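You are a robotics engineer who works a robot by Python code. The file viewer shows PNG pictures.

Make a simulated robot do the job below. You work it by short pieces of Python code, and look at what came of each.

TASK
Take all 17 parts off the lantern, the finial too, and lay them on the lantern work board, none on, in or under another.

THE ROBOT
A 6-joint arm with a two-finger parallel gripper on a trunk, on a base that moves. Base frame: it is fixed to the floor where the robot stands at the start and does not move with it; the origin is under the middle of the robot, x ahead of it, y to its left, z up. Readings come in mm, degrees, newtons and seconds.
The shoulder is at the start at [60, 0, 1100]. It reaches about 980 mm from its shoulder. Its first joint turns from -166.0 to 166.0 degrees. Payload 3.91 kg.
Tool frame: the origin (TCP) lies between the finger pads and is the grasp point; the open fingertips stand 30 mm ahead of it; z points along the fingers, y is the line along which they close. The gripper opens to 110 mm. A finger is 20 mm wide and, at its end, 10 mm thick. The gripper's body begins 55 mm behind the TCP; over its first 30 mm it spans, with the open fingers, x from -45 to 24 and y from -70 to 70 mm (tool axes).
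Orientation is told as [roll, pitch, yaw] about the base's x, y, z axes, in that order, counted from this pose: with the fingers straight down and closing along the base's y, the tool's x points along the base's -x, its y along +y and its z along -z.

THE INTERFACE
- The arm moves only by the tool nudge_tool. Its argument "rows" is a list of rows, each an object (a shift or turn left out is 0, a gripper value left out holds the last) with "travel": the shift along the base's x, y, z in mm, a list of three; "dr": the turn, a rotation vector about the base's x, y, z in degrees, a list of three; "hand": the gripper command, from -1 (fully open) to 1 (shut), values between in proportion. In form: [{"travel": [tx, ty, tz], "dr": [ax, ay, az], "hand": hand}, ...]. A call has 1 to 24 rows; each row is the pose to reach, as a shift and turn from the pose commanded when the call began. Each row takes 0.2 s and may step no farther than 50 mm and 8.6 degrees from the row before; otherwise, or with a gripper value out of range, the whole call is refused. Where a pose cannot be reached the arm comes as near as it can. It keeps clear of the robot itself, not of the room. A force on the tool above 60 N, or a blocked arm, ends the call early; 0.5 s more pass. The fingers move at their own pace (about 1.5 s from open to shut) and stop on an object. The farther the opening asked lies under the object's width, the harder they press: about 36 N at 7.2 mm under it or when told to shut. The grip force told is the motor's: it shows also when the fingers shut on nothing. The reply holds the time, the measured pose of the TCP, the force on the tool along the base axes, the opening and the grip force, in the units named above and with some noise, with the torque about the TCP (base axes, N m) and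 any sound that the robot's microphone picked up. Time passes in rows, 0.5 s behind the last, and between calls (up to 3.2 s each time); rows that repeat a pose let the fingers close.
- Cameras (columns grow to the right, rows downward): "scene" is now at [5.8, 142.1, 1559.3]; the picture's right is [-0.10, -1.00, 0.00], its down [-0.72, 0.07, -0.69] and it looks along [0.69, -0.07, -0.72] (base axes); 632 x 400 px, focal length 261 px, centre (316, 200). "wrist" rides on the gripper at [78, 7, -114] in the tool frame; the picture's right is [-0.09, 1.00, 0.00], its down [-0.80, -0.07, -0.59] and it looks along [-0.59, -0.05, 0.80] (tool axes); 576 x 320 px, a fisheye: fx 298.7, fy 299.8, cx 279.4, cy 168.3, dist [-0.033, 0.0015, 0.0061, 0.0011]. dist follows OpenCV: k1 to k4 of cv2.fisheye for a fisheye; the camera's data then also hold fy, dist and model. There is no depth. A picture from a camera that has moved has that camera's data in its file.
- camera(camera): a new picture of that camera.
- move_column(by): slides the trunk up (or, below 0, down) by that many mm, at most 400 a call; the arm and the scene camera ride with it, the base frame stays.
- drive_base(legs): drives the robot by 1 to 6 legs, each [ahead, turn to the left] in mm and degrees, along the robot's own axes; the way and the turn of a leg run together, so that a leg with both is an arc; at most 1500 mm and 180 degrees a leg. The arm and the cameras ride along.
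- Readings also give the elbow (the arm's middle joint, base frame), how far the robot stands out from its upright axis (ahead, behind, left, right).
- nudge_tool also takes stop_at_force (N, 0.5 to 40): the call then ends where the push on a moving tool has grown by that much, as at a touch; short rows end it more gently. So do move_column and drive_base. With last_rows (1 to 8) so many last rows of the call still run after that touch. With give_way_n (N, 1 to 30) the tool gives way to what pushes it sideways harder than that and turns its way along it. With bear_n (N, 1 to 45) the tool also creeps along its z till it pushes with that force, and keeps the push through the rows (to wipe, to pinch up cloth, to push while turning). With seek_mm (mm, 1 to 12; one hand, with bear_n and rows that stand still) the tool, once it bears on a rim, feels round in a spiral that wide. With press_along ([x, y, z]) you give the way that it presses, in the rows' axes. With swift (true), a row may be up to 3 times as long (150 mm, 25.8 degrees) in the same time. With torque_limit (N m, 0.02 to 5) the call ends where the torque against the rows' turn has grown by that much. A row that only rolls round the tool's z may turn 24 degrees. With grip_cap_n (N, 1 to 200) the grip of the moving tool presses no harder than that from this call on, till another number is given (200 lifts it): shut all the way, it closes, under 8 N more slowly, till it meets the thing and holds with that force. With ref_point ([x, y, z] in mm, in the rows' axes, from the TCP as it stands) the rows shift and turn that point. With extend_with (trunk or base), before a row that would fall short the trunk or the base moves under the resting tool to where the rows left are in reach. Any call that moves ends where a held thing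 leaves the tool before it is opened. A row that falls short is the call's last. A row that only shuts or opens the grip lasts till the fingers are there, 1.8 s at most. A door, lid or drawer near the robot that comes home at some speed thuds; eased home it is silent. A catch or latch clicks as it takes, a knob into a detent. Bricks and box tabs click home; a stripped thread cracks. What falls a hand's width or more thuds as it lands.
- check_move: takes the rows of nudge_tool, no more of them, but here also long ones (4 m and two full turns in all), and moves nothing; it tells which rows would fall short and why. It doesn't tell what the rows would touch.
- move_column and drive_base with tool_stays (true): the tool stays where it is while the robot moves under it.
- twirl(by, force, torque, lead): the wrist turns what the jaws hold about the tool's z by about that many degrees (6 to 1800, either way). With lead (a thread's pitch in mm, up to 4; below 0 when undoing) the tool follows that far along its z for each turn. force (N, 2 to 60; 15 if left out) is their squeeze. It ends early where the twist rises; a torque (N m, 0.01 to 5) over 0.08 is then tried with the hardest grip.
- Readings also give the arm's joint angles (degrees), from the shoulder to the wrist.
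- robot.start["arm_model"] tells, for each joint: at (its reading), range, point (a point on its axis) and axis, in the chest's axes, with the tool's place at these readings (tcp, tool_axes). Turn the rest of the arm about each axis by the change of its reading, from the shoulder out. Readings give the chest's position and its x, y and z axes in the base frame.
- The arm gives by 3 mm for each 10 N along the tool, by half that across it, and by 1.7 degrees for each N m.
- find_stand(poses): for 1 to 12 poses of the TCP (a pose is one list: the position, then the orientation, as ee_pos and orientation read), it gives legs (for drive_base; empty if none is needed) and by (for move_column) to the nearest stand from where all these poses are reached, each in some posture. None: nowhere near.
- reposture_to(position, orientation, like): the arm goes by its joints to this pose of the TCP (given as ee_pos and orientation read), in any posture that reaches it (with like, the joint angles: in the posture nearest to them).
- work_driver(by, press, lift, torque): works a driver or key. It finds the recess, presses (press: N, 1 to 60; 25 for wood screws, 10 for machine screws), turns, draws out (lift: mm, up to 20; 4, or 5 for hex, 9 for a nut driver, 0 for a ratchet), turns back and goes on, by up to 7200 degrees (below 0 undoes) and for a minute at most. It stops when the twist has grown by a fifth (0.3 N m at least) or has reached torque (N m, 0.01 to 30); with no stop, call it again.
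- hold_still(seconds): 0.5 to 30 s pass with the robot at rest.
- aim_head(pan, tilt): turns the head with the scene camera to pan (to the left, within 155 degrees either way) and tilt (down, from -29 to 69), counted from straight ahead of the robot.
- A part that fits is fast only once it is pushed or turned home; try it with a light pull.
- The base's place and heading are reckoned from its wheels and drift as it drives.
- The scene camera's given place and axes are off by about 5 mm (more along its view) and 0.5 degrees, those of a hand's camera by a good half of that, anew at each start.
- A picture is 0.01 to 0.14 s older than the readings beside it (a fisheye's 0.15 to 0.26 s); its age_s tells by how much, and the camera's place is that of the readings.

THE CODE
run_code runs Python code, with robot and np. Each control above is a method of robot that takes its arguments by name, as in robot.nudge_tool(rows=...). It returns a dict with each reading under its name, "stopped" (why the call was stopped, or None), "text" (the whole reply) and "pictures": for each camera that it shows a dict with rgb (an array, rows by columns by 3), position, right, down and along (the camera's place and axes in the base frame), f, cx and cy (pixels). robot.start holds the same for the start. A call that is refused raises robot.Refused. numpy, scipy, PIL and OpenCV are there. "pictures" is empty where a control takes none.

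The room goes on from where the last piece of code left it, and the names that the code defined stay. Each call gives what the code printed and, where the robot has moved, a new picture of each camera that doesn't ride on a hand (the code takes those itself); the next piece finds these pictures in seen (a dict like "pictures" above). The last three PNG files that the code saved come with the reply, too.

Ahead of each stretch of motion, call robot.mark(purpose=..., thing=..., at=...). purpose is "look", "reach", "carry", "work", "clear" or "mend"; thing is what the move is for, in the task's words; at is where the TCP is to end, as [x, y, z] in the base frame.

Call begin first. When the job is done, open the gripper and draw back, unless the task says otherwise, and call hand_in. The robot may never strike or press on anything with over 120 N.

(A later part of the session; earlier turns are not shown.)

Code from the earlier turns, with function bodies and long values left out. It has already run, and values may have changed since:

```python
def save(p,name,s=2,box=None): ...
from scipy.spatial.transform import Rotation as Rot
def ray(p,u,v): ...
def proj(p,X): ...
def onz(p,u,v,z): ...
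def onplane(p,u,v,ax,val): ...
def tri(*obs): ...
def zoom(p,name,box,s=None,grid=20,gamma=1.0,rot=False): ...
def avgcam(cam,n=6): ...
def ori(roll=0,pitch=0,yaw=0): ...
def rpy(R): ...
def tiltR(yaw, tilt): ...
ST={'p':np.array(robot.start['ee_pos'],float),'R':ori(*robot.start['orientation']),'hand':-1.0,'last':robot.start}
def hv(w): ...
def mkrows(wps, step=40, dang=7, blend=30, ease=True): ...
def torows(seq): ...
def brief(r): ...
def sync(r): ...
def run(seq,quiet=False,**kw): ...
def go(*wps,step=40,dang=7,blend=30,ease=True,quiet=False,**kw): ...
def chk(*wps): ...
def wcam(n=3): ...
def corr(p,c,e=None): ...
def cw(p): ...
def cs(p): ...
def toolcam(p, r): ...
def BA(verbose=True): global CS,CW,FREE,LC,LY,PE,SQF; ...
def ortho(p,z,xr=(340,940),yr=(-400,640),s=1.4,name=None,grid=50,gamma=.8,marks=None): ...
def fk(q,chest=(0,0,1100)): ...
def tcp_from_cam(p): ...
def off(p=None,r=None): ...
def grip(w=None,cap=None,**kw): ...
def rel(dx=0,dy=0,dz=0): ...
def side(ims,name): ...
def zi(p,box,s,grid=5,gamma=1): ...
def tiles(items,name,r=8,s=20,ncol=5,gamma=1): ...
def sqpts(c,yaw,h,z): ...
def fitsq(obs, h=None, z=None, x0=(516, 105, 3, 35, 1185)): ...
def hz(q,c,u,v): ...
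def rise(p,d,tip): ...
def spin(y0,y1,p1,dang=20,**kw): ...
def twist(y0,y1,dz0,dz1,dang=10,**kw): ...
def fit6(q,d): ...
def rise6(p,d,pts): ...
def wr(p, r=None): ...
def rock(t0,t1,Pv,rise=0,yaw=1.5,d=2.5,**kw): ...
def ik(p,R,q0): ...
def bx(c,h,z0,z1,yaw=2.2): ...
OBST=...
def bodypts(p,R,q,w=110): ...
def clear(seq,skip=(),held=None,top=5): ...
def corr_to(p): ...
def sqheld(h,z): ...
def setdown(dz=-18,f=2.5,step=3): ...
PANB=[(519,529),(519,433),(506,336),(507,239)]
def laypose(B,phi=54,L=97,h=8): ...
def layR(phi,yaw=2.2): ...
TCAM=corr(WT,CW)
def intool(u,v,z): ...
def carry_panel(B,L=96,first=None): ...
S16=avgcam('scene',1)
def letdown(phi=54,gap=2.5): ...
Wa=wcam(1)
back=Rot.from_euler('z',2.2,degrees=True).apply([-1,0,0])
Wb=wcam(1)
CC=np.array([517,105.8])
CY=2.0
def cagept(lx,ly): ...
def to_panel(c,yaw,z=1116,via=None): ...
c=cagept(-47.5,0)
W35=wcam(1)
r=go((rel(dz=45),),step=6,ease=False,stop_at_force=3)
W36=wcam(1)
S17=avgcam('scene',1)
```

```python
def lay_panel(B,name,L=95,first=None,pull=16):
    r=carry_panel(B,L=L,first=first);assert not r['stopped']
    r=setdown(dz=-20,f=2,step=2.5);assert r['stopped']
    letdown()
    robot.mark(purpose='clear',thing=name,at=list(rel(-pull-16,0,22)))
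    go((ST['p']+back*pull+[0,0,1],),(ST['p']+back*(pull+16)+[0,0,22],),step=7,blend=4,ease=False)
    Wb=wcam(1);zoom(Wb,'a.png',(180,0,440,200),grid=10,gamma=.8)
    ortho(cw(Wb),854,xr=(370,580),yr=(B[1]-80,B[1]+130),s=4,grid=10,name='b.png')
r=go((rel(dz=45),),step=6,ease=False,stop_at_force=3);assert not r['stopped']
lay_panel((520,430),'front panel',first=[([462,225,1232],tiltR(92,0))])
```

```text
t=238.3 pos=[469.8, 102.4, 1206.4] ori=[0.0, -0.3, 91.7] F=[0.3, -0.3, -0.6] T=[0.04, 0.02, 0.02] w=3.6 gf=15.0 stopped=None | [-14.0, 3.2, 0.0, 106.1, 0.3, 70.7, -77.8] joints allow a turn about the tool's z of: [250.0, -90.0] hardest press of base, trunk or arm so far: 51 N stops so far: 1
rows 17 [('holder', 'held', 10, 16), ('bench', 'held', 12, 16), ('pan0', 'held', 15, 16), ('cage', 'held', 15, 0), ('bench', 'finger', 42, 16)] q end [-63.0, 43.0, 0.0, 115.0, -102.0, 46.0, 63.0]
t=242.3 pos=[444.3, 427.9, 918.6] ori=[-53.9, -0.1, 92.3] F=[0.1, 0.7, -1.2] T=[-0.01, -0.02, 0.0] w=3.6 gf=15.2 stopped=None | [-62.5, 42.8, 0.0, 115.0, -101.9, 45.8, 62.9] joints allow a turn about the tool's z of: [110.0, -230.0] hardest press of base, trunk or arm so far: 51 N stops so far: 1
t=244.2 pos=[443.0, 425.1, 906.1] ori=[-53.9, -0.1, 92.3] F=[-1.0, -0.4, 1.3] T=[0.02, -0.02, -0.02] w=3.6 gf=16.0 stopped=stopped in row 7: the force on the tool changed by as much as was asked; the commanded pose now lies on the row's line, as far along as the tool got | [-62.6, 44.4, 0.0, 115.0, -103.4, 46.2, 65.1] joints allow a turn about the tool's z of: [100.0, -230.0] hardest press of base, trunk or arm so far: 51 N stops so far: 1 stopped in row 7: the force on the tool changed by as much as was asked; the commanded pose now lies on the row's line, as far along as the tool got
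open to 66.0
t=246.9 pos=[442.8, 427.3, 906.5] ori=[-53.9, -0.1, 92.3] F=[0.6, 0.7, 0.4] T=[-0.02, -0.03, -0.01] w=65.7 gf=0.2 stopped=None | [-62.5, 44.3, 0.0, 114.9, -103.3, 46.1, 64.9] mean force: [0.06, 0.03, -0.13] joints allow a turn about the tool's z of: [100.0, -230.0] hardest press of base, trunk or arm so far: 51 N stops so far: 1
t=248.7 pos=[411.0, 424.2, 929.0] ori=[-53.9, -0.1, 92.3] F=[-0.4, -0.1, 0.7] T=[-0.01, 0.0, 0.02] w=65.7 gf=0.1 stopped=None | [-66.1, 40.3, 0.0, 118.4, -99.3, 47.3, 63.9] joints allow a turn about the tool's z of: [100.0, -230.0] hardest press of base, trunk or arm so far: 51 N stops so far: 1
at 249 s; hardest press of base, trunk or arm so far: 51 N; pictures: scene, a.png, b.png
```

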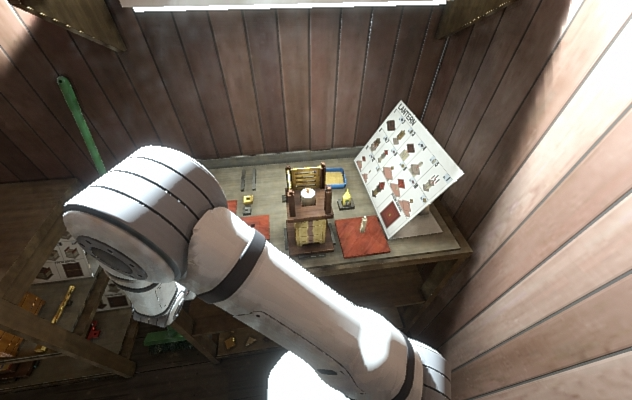

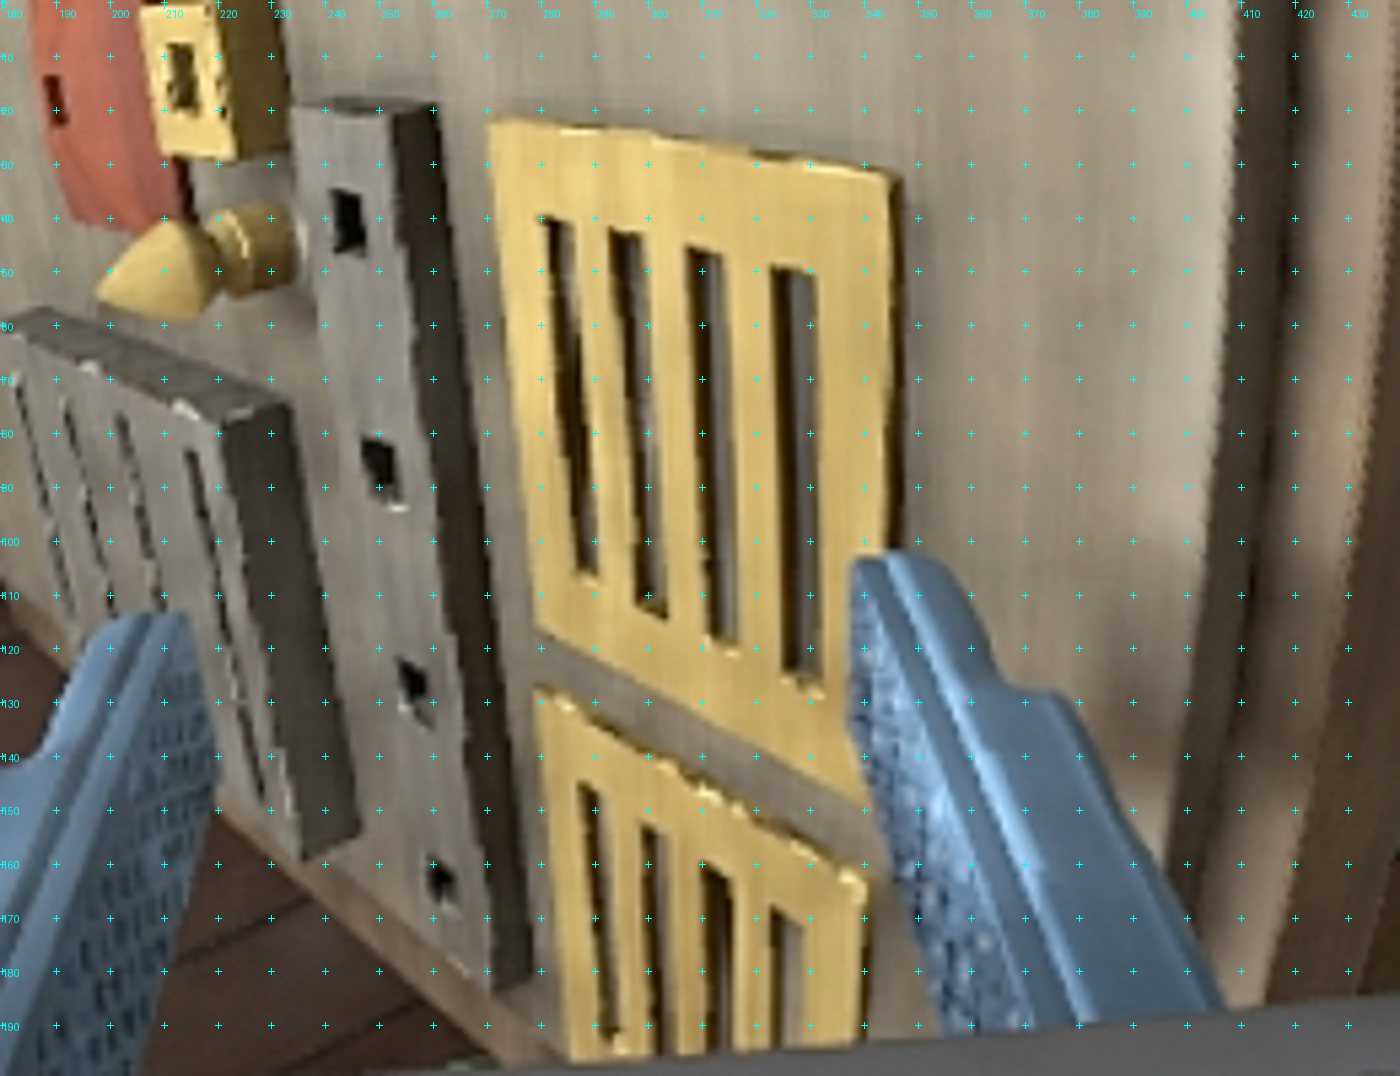

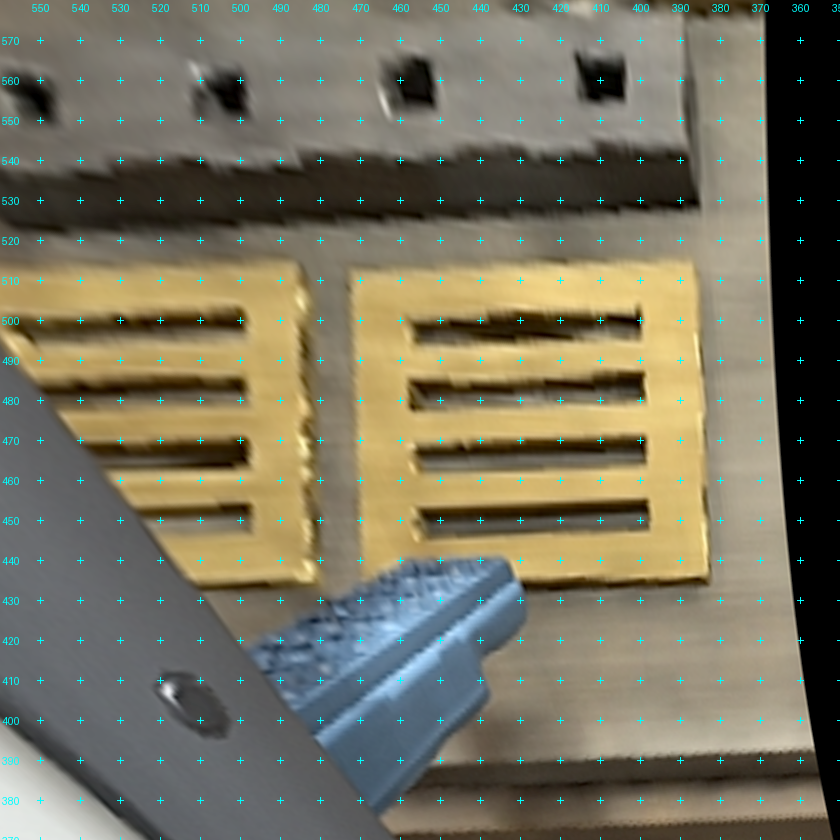

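```python
OBST['pan1']=bx((476,428),(41,44),850,855)
c=cagept(47.5,0)
robot.mark(purpose='reach',thing='back panel',at=[*c,1108])
p=ST['p']
seq=mkrows([(p+[-5,0,50],None,hv(50)),([450,330,1120],layR(22),hv(25)),([520,170,1168],tiltR(92,0),hv(16)),([*c,1160],),([*c,1108],)],blend=25,dang=6.5,step=38)
clear(seq,skip=('cage',),top=5);clear(seq[:-3],top=2)
run(seq)
W37=wcam(1);zoom(W37,'a.png',(200,0,400,200),grid=10,gamma=.9);print(off(W37))
print(proj(TCAM,[[x_,0,ST['last']['ee_pos'][2]-1101.5] for x_ in(36,0,-30)]).round(1).tolist())
```

```text
rows 16 [('shelf', 'wrist', 37, 12), ('shelf', 'fore', 37, 12), ('bench', 'finger', 48, 0), ('pan1', 'finger', 49, 0), ('deck', 'finger', 55, 15)] q end [-12.0, 20.0, 0.0, 99.0, 0.0, 61.0, -80.0]
rows 13 [('cage', 'finger', 19, 12), ('shelf', 'wrist', 37, 12)] q end [-15.0, 16.0, 0.0, 96.0, 0.0, 68.0, -77.0]
t=252.5 pos=[565.1, 107.6, 1107.4] ori=[-0.2, -0.1, 92.0] F=[-0.5, 0.4, 0.1] T=[0.01, -0.03, -0.02] w=16.8 gf=0.1 stopped=None | [-12.0, 20.3, 0.0, 99.1, 0.0, 60.4, -80.0] joints allow a turn about the tool's z of: [250.0, -90.0] hardest press of base, trunk or arm so far: 51 N stops so far: 1
[ 2.4 -0.8 -0.1]
[[268.8, 76.3], [276.9, 147.7], [282.2, 194.7]]
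at 253 s; hardest press of base, trunk or arm so far: 51 N; pictures: scene, a.png
```

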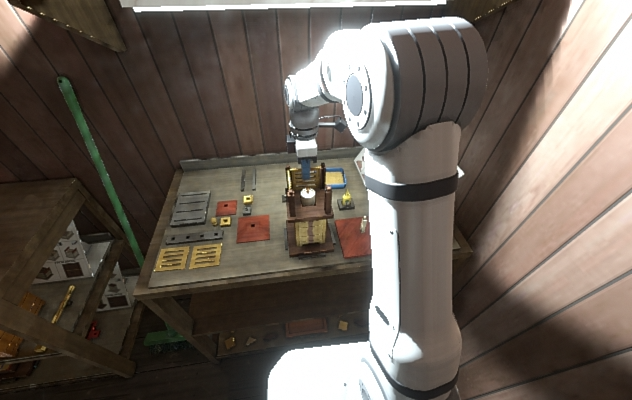

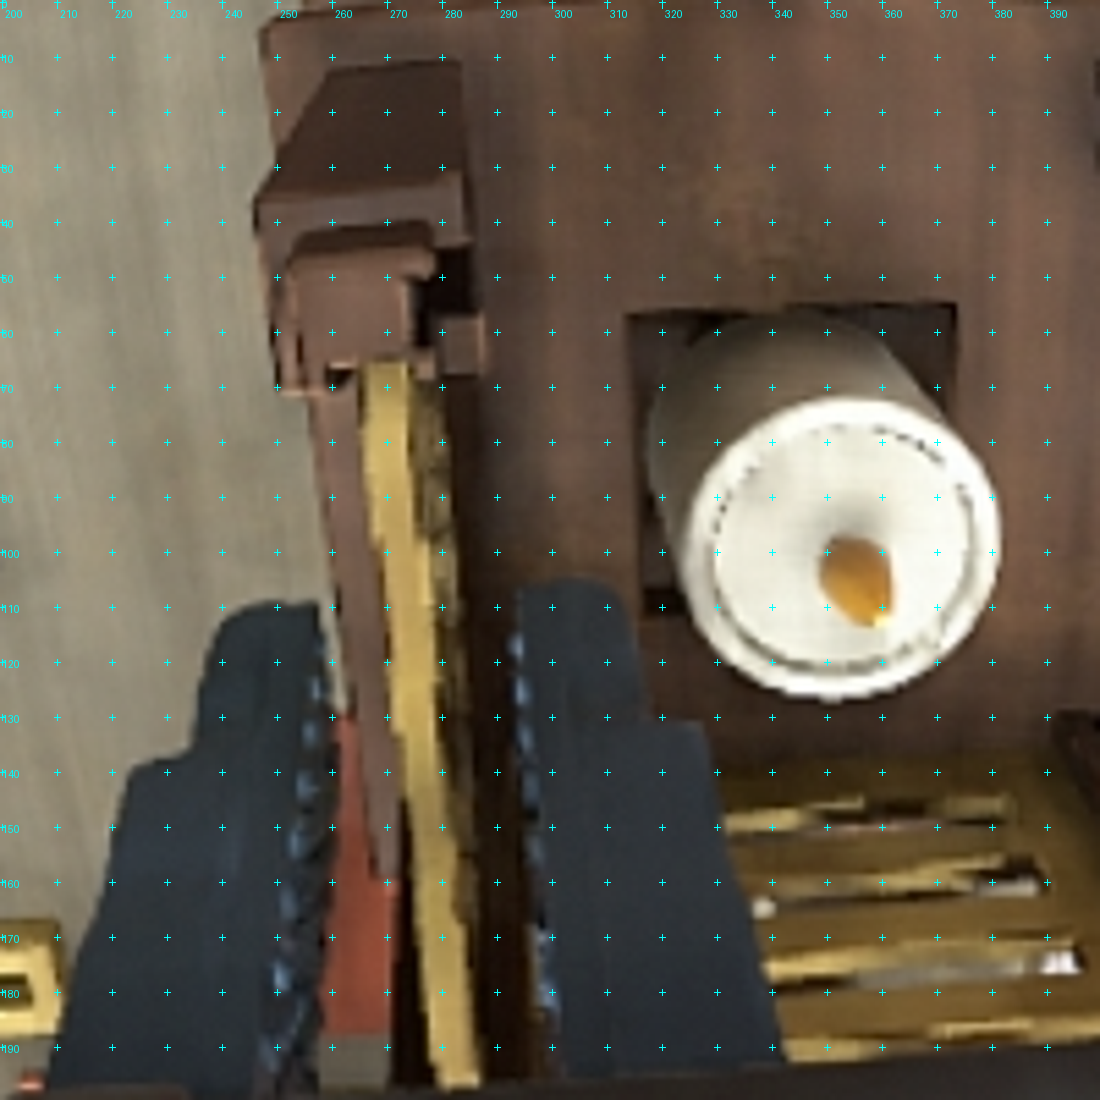

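```python
r=grip(cap=14);assert 2<r['grip_width']<6
robot.mark(purpose='carry',thing='back panel',at=list(laypose((506,334),L=87,h=0)[0]))
r=go((rel(dz=66),),step=6,ease=False,stop_at_force=3);assert not r['stopped']
W38=wcam(1);zoom(W38,'a.png',(200,0,440,200),grid=10,gamma=.9)
print('near corner',intool(267.7,58,6))
b0=ST['p']-[0,0,87];held3=[(a*43.5,0,z) for a in(-1,0,1) for z in(6,50,87)]
seq3=[(np.r_[b0[:2],z]-layR(f,2).apply([0,0,87]),layR(f,2),1.) for z,f in((1092,.5),(1096,2),(1100,4.5),(1104,8),(1110,11.5),(1117,15),(1124,18))]
clear(seq3,skip=('cage',),held=held3)
S17=avgcam('scene',1);zoom(S17,'b.png',(260,0,360,230),grid=10)
```

```text
t=254.0 pos=[565.0, 107.6, 1107.7] ori=[-0.1, -0.1, 92.0] F=[0.6, -0.2, -0.1] T=[0.0, -0.02, 0.01] w=3.5 gf=15.4 stopped=None | [-12.1, 20.4, 0.0, 99.0, 0.0, 60.5, -80.0] mean force: [-0.03, 0.04, 0.0] joints allow a turn about the tool's z of: [250.0, -90.0] hardest press of base, trunk or arm so far: 51 N stops so far: 1
t=257.1 pos=[563.3, 108.2, 1172.8] ori=[-0.2, -0.1, 92.0] F=[0.8, -0.6, 0.6] T=[-0.03, 0.03, -0.01] w=3.5 gf=14.7 stopped=None | [-12.1, 17.2, 0.0, 93.0, 0.0, 69.7, -79.9] joints allow a turn about the tool's z of: [250.0, -90.0] hardest press of base, trunk or arm so far: 51 N stops so far: 1
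near corner [44.15448329  0.38153539  6.        ]
rows 7 [('shelf', 'wrist', 17, 0), ('shelf', 'fore', 17, 0), ('deck', 'held', 71, 0), ('ped', 'held', 82, 0), ('shelf', 'flange', 94, 2)] q end [-14.0, 4.0, 0.0, 106.0, -5.0, 52.0, -76.0]
at 257 s; hardest press of base, trunk or arm so far: 51 N; pictures: scene, a.png, b.png
```

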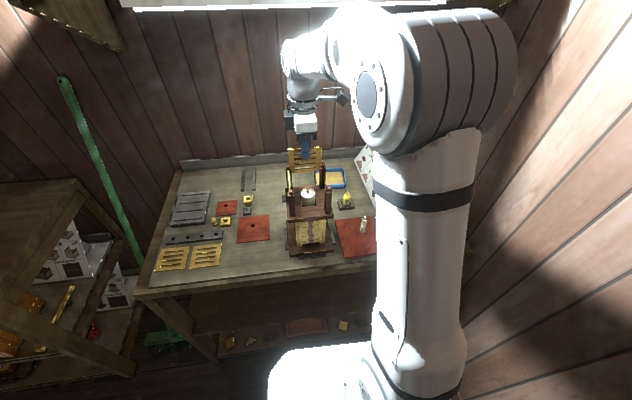

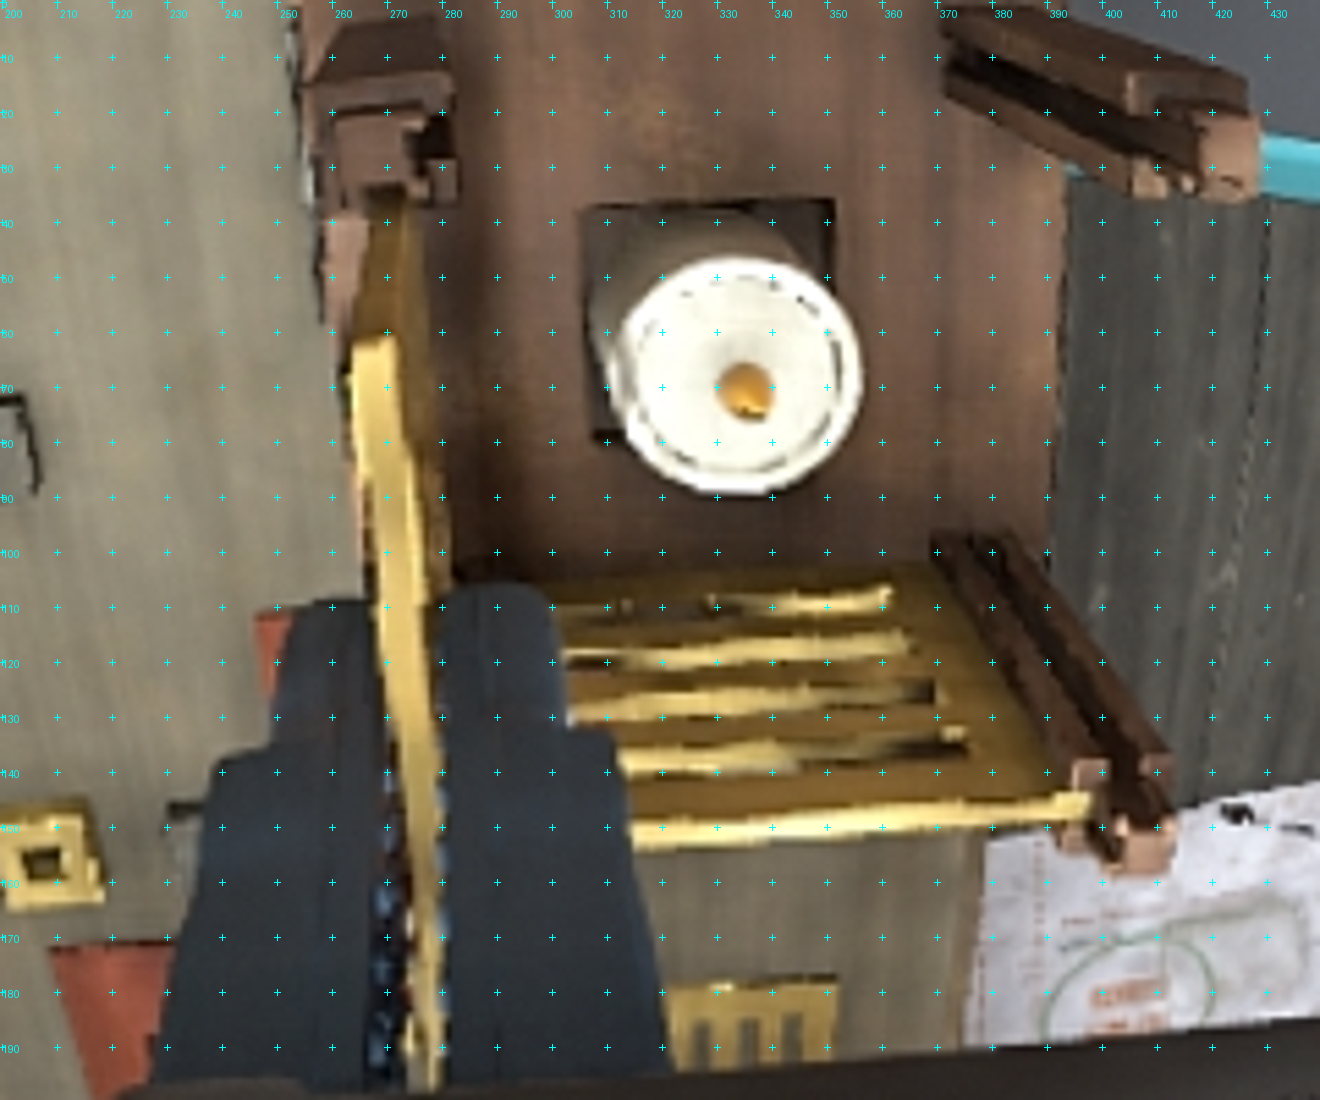

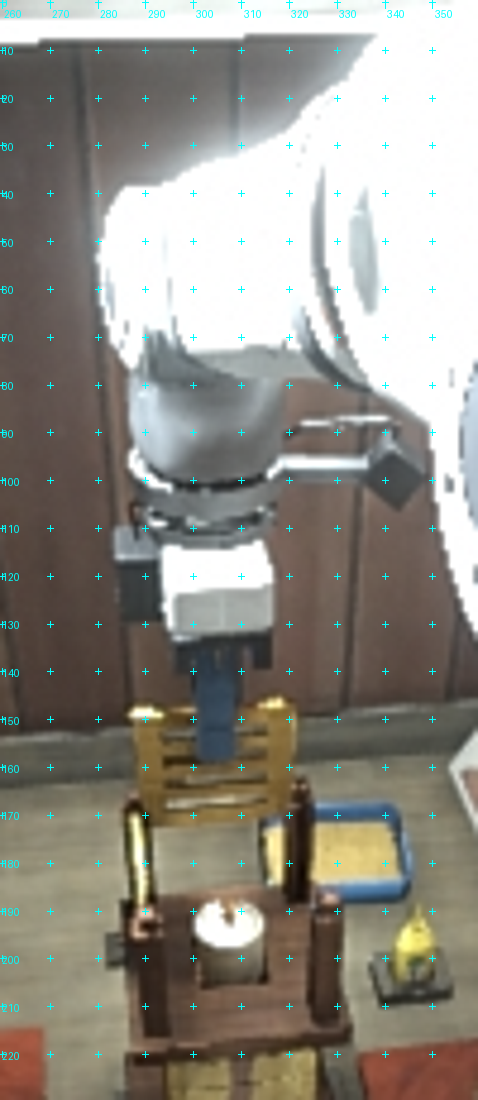

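```python
r=run(seq3,stop_at_force=3.5);assert not r['stopped']
def carry_panel(B,L=96,first=None):
    p,R=laypose(B,L=L,h=11)
    wp=first+[(p+[20,max(0,320-p[1]),150],layR(30)),(p+[0,0,45],R),(p,R)]
    seq=mkrows(wp,blend=40,dang=6)
    clear(seq,held=[(a*43.5,0,z) for a in(-1,0,1) for z in(L-81,50,L)],top=6)
    return run(seq)
lay_panel((506,334.5),'back panel',L=87,first=[(rel(-6,10,12),layR(20)),([505,245,1218],layR(22))],pull=24)
```

```text
t=259.3 pos=[536.2, 107.7, 1207.1] ori=[-18.2, 0.0, 92.0] F=[0.3, 0.8, -0.5] T=[0.01, -0.01, -0.01] w=3.5 gf=15.3 stopped=None | [-14.4, 4.2, 0.0, 106.3, -5.1, 51.9, -75.1] joints allow a turn about the tool's z of: [240.0, -90.0] hardest press of base, trunk or arm so far: 51 N stops so far: 1
rows 15 [('roof2', 'held', 7, 14), ('pan1', 'held', 11, 14), ('bench', 'held', 13, 14), ('cage', 'held', 25, 0), ('holder', 'held', 30, 14), ('bench', 'finger', 37, 14)] q end [-57.0, 38.0, 0.0, 131.0, -117.0, 48.0, 78.0]
t=262.8 pos=[437.2, 332.2, 913.0] ori=[-54.0, 0.0, 92.2] F=[0.2, -0.1, -0.3] T=[-0.02, 0.01, 0.02] w=3.5 gf=15.1 stopped=None | [-57.1, 38.5, 0.0, 130.2, -117.1, 48.1, 77.6] joints allow a turn about the tool's z of: [90.0, -250.0] hardest press of base, trunk or arm so far: 51 N stops so far: 1
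t=264.8 pos=[436.2, 333.5, 900.8] ori=[-54.0, 0.0, 92.1] F=[-0.1, 0.8, 0.6] T=[0.01, -0.05, -0.01] w=3.5 gf=15.0 stopped=stopped in row 7: the force on the tool changed by as much as was asked; the commanded pose now lies on the row's line, as far along as the tool got | [-57.1, 40.5, 0.0, 129.7, -118.3, 48.8, 79.3] joints allow a turn about the tool's z of: [90.0, -250.0] hardest press of base, trunk or arm so far: 51 N stops so far: 1 stopped in row 7: the force on the tool changed by as much as was asked; the commanded pose now lies on the row's line, as far along as the tool got
open to 52.9
t=266.8 pos=[436.2, 333.8, 900.7] ori=[-54.0, 0.1, 92.1] F=[-0.2, 0.2, 0.7] T=[-0.01, 0.02, -0.03] w=53.1 gf=0.1 stopped=None | [-57.2, 40.5, 0.0, 129.6, -118.1, 48.9, 79.3] mean force: [-0.05, 0.05, -0.12] joints allow a turn about the tool's z of: [90.0, -250.0] hardest press of base, trunk or arm so far: 51 N stops so far: 1
t=268.7 pos=[396.3, 332.2, 924.1] ori=[-54.0, 0.1, 92.1] F=[0.6, 0.0, 0.0] T=[0.0, 0.03, -0.02] w=53.1 gf=0.1 stopped=None | [-62.4, 35.9, 0.0, 133.9, -112.4, 49.5, 78.4] joints allow a turn about the tool's z of: [90.0, -250.0] hardest press of base, trunk or arm so far: 51 N stops so far: 1
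at 269 s; hardest press of base, trunk or arm so far: 51 N; pictures: scene, a.png, b.png
```

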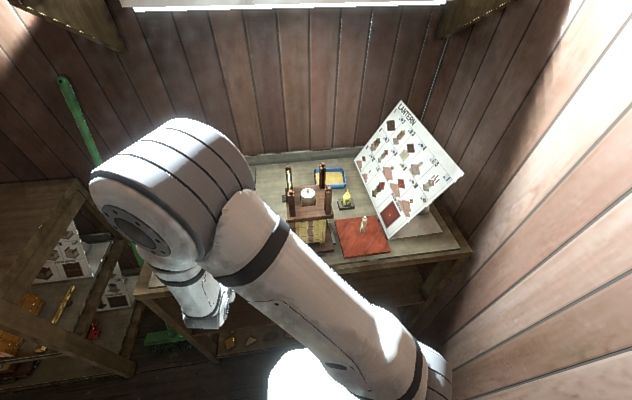

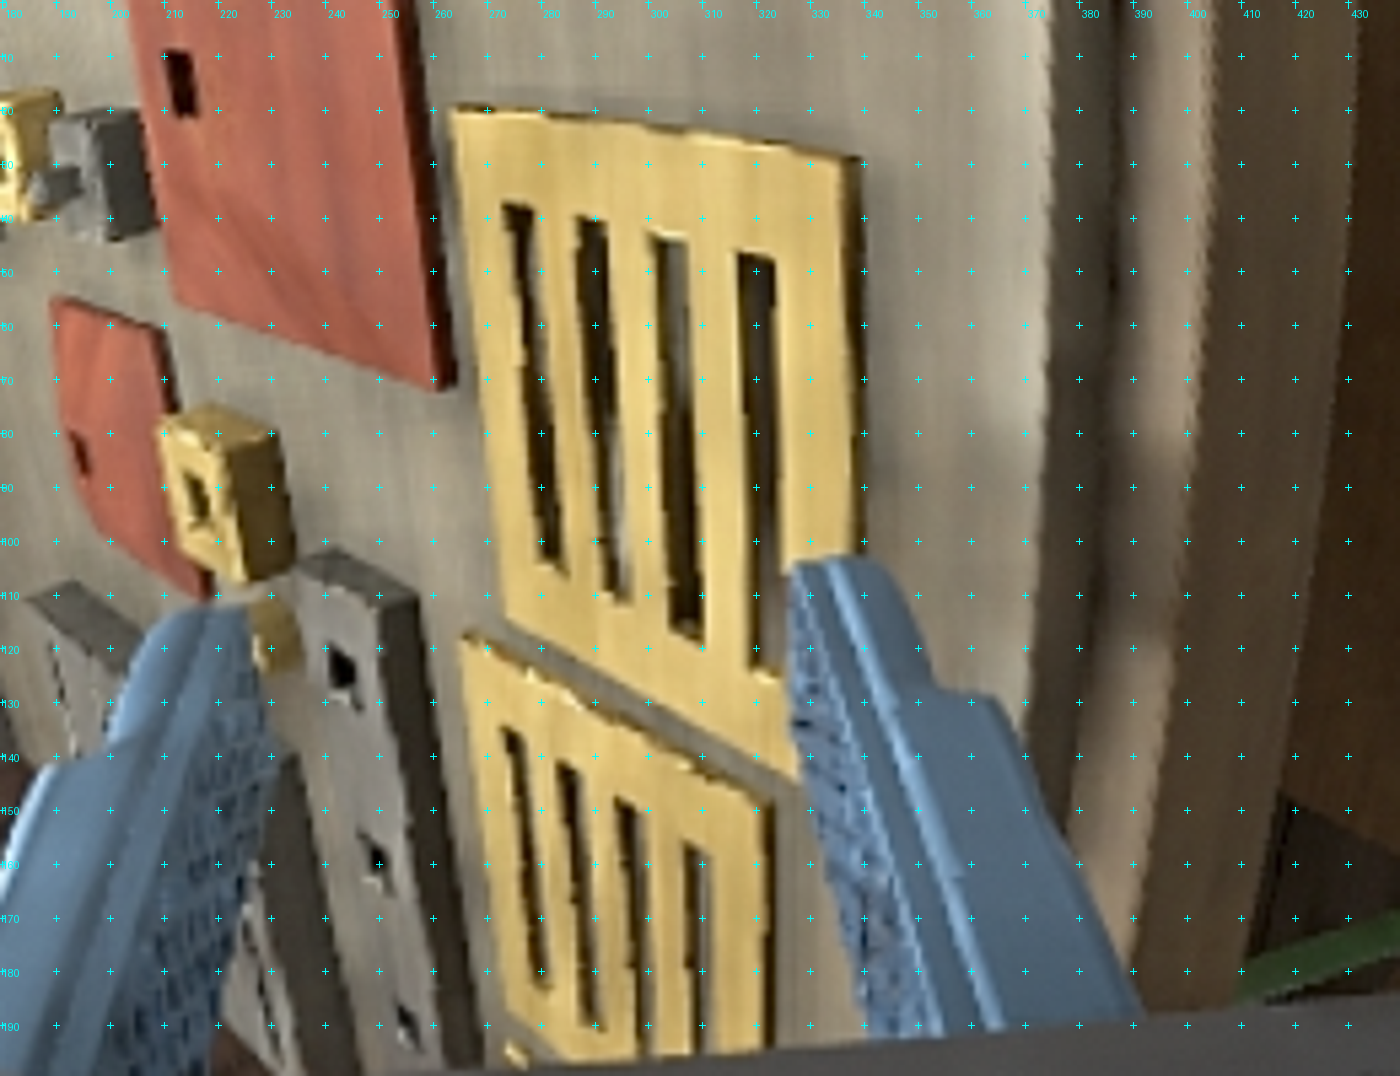

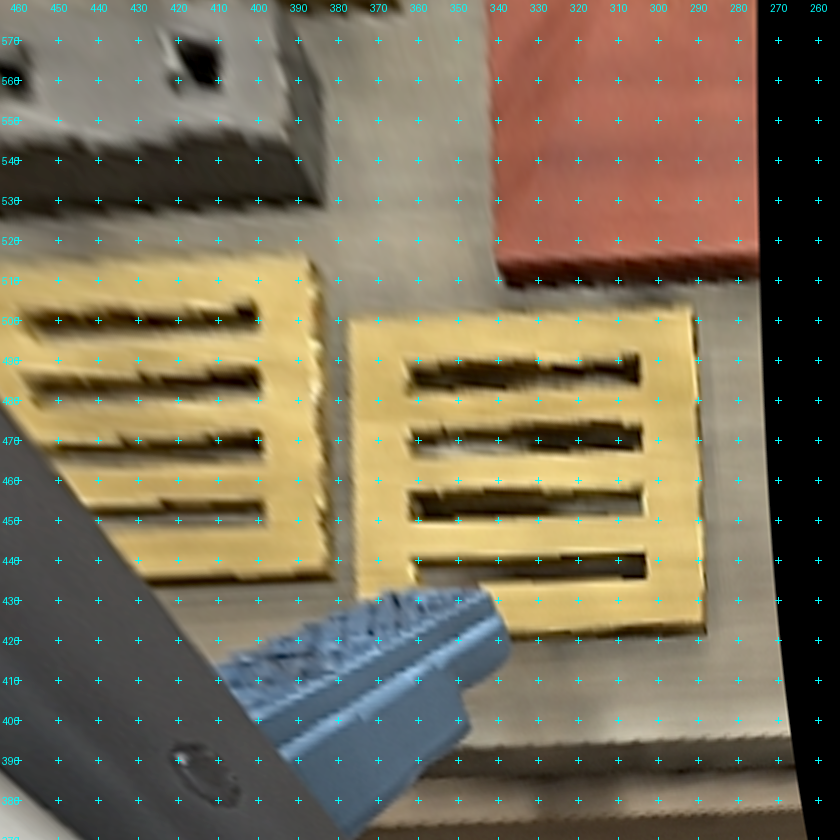

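```python
OBST['pan2']=bx((463,333),(41,44),850,855)
c=cagept(0,47.5)
robot.mark(purpose='reach',thing='left panel',at=[*c,1116])
p=ST['p']
seq=mkrows([(p+[0,0,50],None,hv(45)),([460,290,1120],Rot.from_euler('y',-18,degrees=True)*tiltR(65,0),hv(25)),([c[0],c[1]+20,1178],tiltR(8,0),hv(16)),([*c,1162],tiltR(2,0)),([*c,1116],)],blend=25,dang=6.5,step=38)
clear(seq,skip=('cage',),top=5);clear(seq[:-3],top=2)
run(seq)
W39=wcam(1);zoom(W39,'a.png',(180,0,380,200),grid=10,gamma=.9);print(off(W39))
print(proj(TCAM,[[x_,0,ST['last']['ee_pos'][2]-1101.5] for x_ in(36,0,-36)]).round(1).tolist())
```

```text
rows 21 [('pan2', 'finger', 46, 0), ('bench', 'finger', 47, 0), ('shelf', 'wrist', 49, 17), ('shelf', 'fore', 49, 17), ('deck', 'finger', 63, 20)] q end [-18.0, 15.0, 0.0, 105.0, 0.0, 60.0, 16.0]
rows 18 [('cage', 'finger', 27, 15), ('pan2', 'finger', 46, 0)] q end [-21.0, 13.0, 0.0, 98.0, 0.0, 68.0, 13.0]
t=273.3 pos=[515.7, 151.8, 1116.3] ori=[0.0, 0.0, 1.9] F=[-0.5, -0.3, 0.3] T=[-0.01, 0.03, 0.0] w=16.6 gf=0.0 stopped=None | [-18.4, 15.3, 0.0, 105.0, 0.0, 59.7, 16.5] joints allow a turn about the tool's z of: [150.0, -190.0] hardest press of base, trunk or arm so far: 51 N stops so far: 1
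[ 1.2 -0.7  1.1]
[[269.5, 70.0], [277.0, 138.2], [283.0, 192.2]]
at 273 s; hardest press of base, trunk or arm so far: 51 N; pictures: scene, a.png
```

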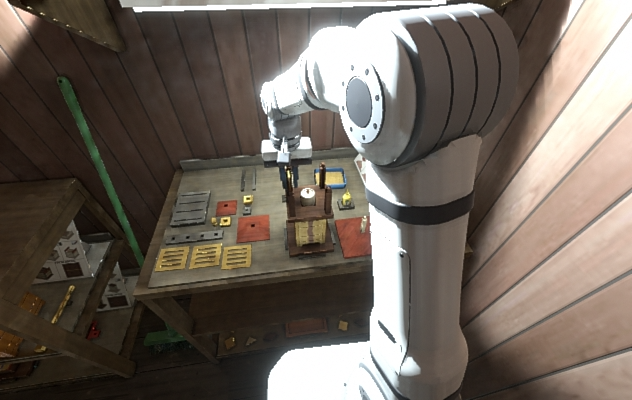

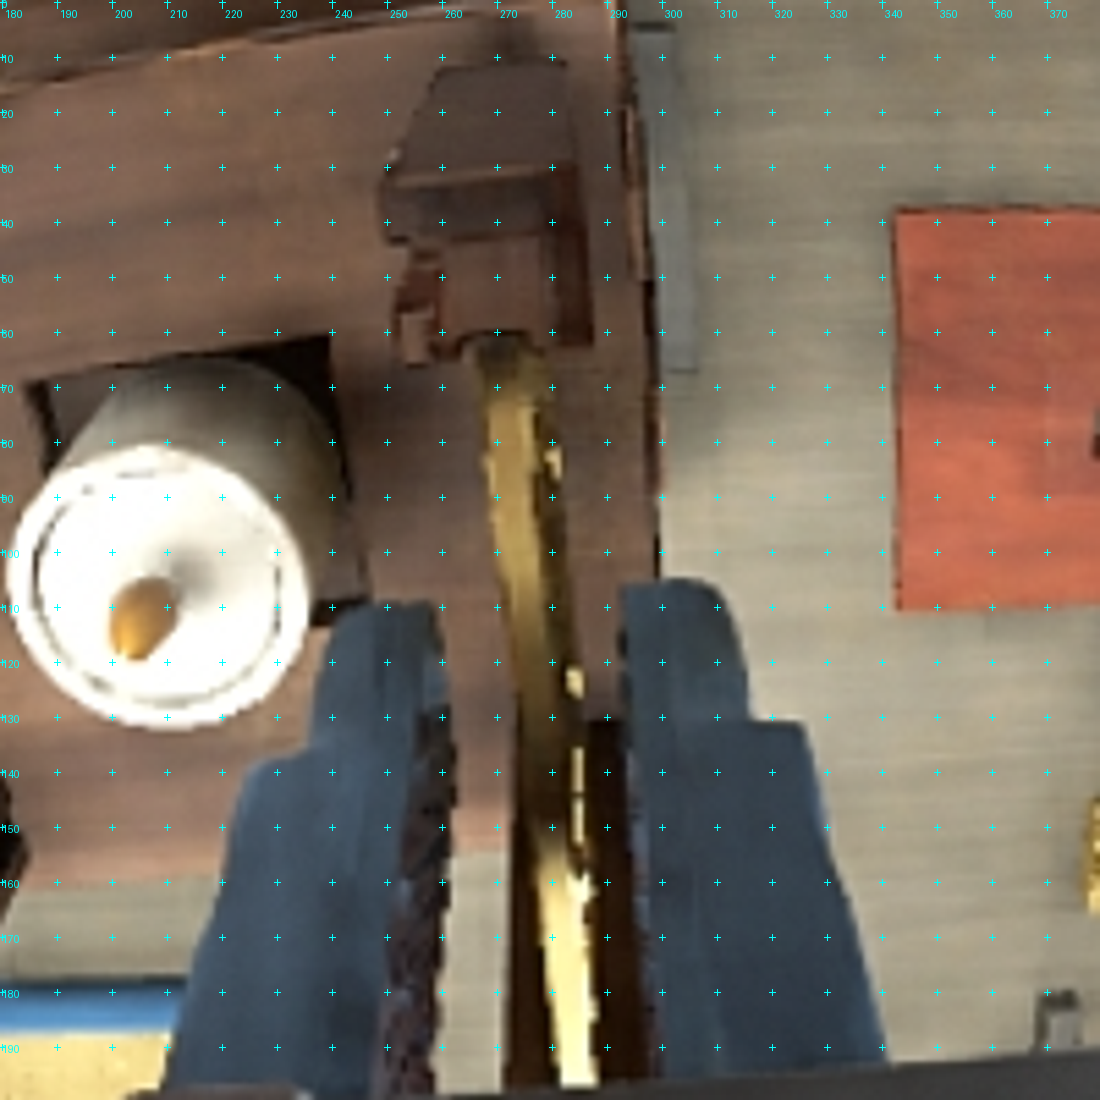

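```python
r=run([(rel(0,.8,0),ST['R'],hv(10)),(rel(0,.8,0),ST['R'],1.)],grip_cap_n=14);assert 2<r['grip_width']<6
robot.mark(purpose='carry',thing='left panel',at=list(laypose((507,239),h=0)[0]))
r=go((rel(dz=60),),step=6,ease=False,stop_at_force=3);assert not r['stopped']
W40=wcam(1);zoom(W40,'a.png',(140,0,380,200),grid=10,gamma=.9)
p,R=laypose((507,239),h=-2)
chk(([505,250,1232],tiltR(35,0)),(p+[20,80,150],layR(30)),(p,R),(p+back*15,R),(p+back*22+[0,0,25],layR(47)))
```

```text
t=274.4 pos=[516.7, 154.5, 1117.2] ori=[0.0, 0.0, 1.9] F=[0.4, -0.9, 0.5] T=[-0.01, -0.01, 0.02] w=2.6 gf=35.4 stopped=None | [-18.7, 15.3, 0.0, 105.0, 0.0, 59.7, 16.7] joints allow a turn about the tool's z of: [150.0, -190.0] hardest press of base, trunk or arm so far: 51 N stops so far: 1
t=277.2 pos=[515.8, 154.0, 1176.7] ori=[0.0, 0.0, 1.9] F=[0.6, 0.4, -1.5] T=[-0.02, -0.05, 0.01] w=2.9 gf=16.0 stopped=None | [-18.6, 12.5, 0.0, 99.1, 0.0, 68.4, 16.7] joints allow a turn about the tool's z of: [150.0, -190.0] hardest press of base, trunk or arm so far: 51 N stops so far: 1
every row is in reach
at 277 s; hardest press of base, trunk or arm so far: 51 N; pictures: scene, a.png
```

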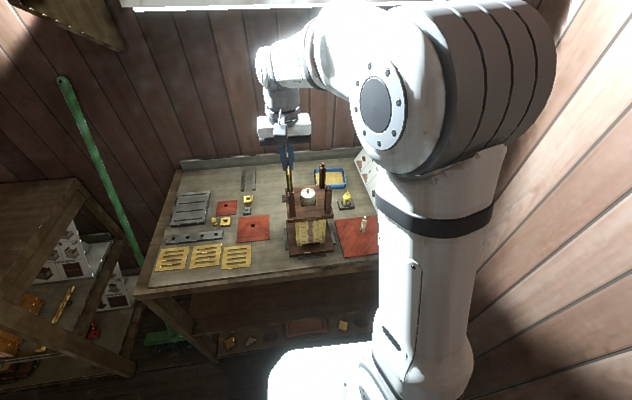

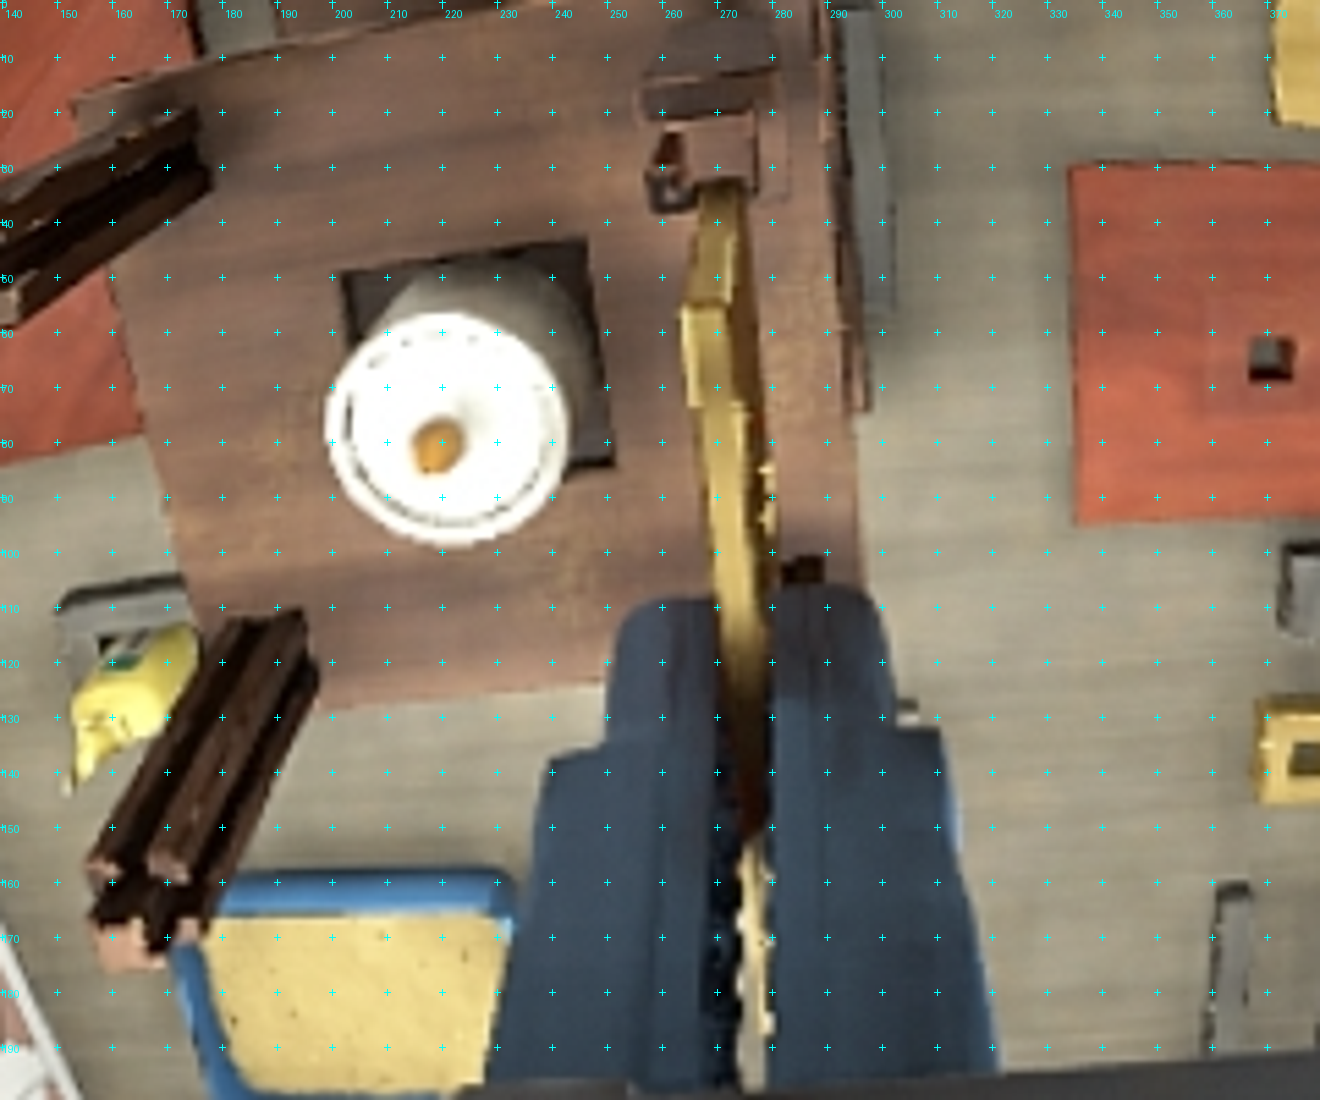

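```python
r=go((rel(dz=30),),step=6,ease=False,stop_at_force=3);assert not r['stopped']
r=carry_panel((507,239.5),L=96,first=[(np.r_[ST['p'][:2],1226],),([500,265,1230],tiltR(45,0))]);assert not r['stopped']
r=setdown(dz=-20,f=2,step=2.5);assert r['stopped']
letdown()
robot.mark(purpose='clear',thing='left panel',at=list(rel(-24,0,28)))
go((ST['p']+back*15+[0,0,1],),(ST['p']+back*24+[0,0,28],layR(47)),step=7,dang=2.5,blend=4,ease=False)
Wb=wcam(1);zoom(Wb,'a.png',(180,0,440,200),grid=10,gamma=.8)
ortho(cw(Wb),854,xr=(370,580),yr=(160,370),s=4,grid=10,name='b.png')
```

```text
t=278.8 pos=[515.2, 153.9, 1207.7] ori=[0.0, 0.0, 1.9] F=[-0.1, 0.4, 0.4] T=[0.03, -0.03, 0.02] w=2.9 gf=15.9 stopped=None | [-18.7, 11.3, 0.0, 95.9, 0.0, 72.9, 16.7] joints allow a turn about the tool's z of: [150.0, -190.0] hardest press of base, trunk or arm so far: 51 N stops so far: 1
rows 24 [('base', 'held', 9, 23), ('roof2', 'held', 10, 23), ('pan2', 'held', 11, 23), ('bench', 'held', 13, 23), ('cage', 'held', 16, 0), ('shelf', 'wrist', 29, 0)] q end [-48.0, 34.0, 0.0, 144.0, -133.0, 53.0, 88.0]
t=284.1 pos=[429.1, 235.6, 919.1] ori=[-54.0, -0.1, 92.1] F=[0.1, 0.1, 0.1] T=[-0.01, 0.01, 0.0] w=2.9 gf=15.5 stopped=None | [-48.5, 34.4, 0.0, 143.8, -132.8, 52.9, 88.6] joints allow a turn about the tool's z of: [80.0, -260.0] hardest press of base, trunk or arm so far: 51 N stops so far: 1
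t=286.2 pos=[430.3, 236.4, 906.9] ori=[-54.1, -0.2, 92.0] F=[0.0, -0.2, 0.6] T=[-0.03, -0.05, -0.02] w=2.9 gf=15.9 stopped=stopped in row 8: the force on the tool changed by as much as was asked; the commanded pose now lies on the row's line, as far along as the tool got | [-48.5, 37.1, 0.0, 143.1, -133.7, 54.2, 90.3] joints allow a turn about the tool's z of: [80.0, -260.0] hardest press of base, trunk or arm so far: 51 N stops so far: 1 stopped in row 8: the force on the tool changed by as much as was asked; the commanded pose now lies on the row's line, as far along as the tool got
open to 68.0
t=288.5 pos=[429.8, 236.0, 906.8] ori=[-54.1, -0.1, 92.2] F=[0.4, 0.1, 0.6] T=[-0.02, 0.0, -0.01] w=68.0 gf=0.0 stopped=None | [-48.4, 37.1, 0.0, 143.3, -134.2, 54.3, 90.4] mean force: [-0.02, -0.03, 0.12] joints allow a turn about the tool's z of: [80.0, -260.0] hardest press of base, trunk or arm so far: 51 N stops so far: 1
t=290.4 pos=[405.3, 235.4, 934.6] ori=[-47.1, -0.1, 92.4] F=[0.0, -0.6, 1.1] T=[-0.01, -0.04, 0.0] w=68.0 gf=0.1 stopped=None | [-49.6, 27.7, 0.0, 145.5, -127.5, 42.7, 82.6] joints allow a turn about the tool's z of: [90.0, -250.0] hardest press of base, trunk or arm so far: 51 N stops so far: 1
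at 290 s; hardest press of base, trunk or arm so far: 51 N; pictures: scene, a.png, b.png
```

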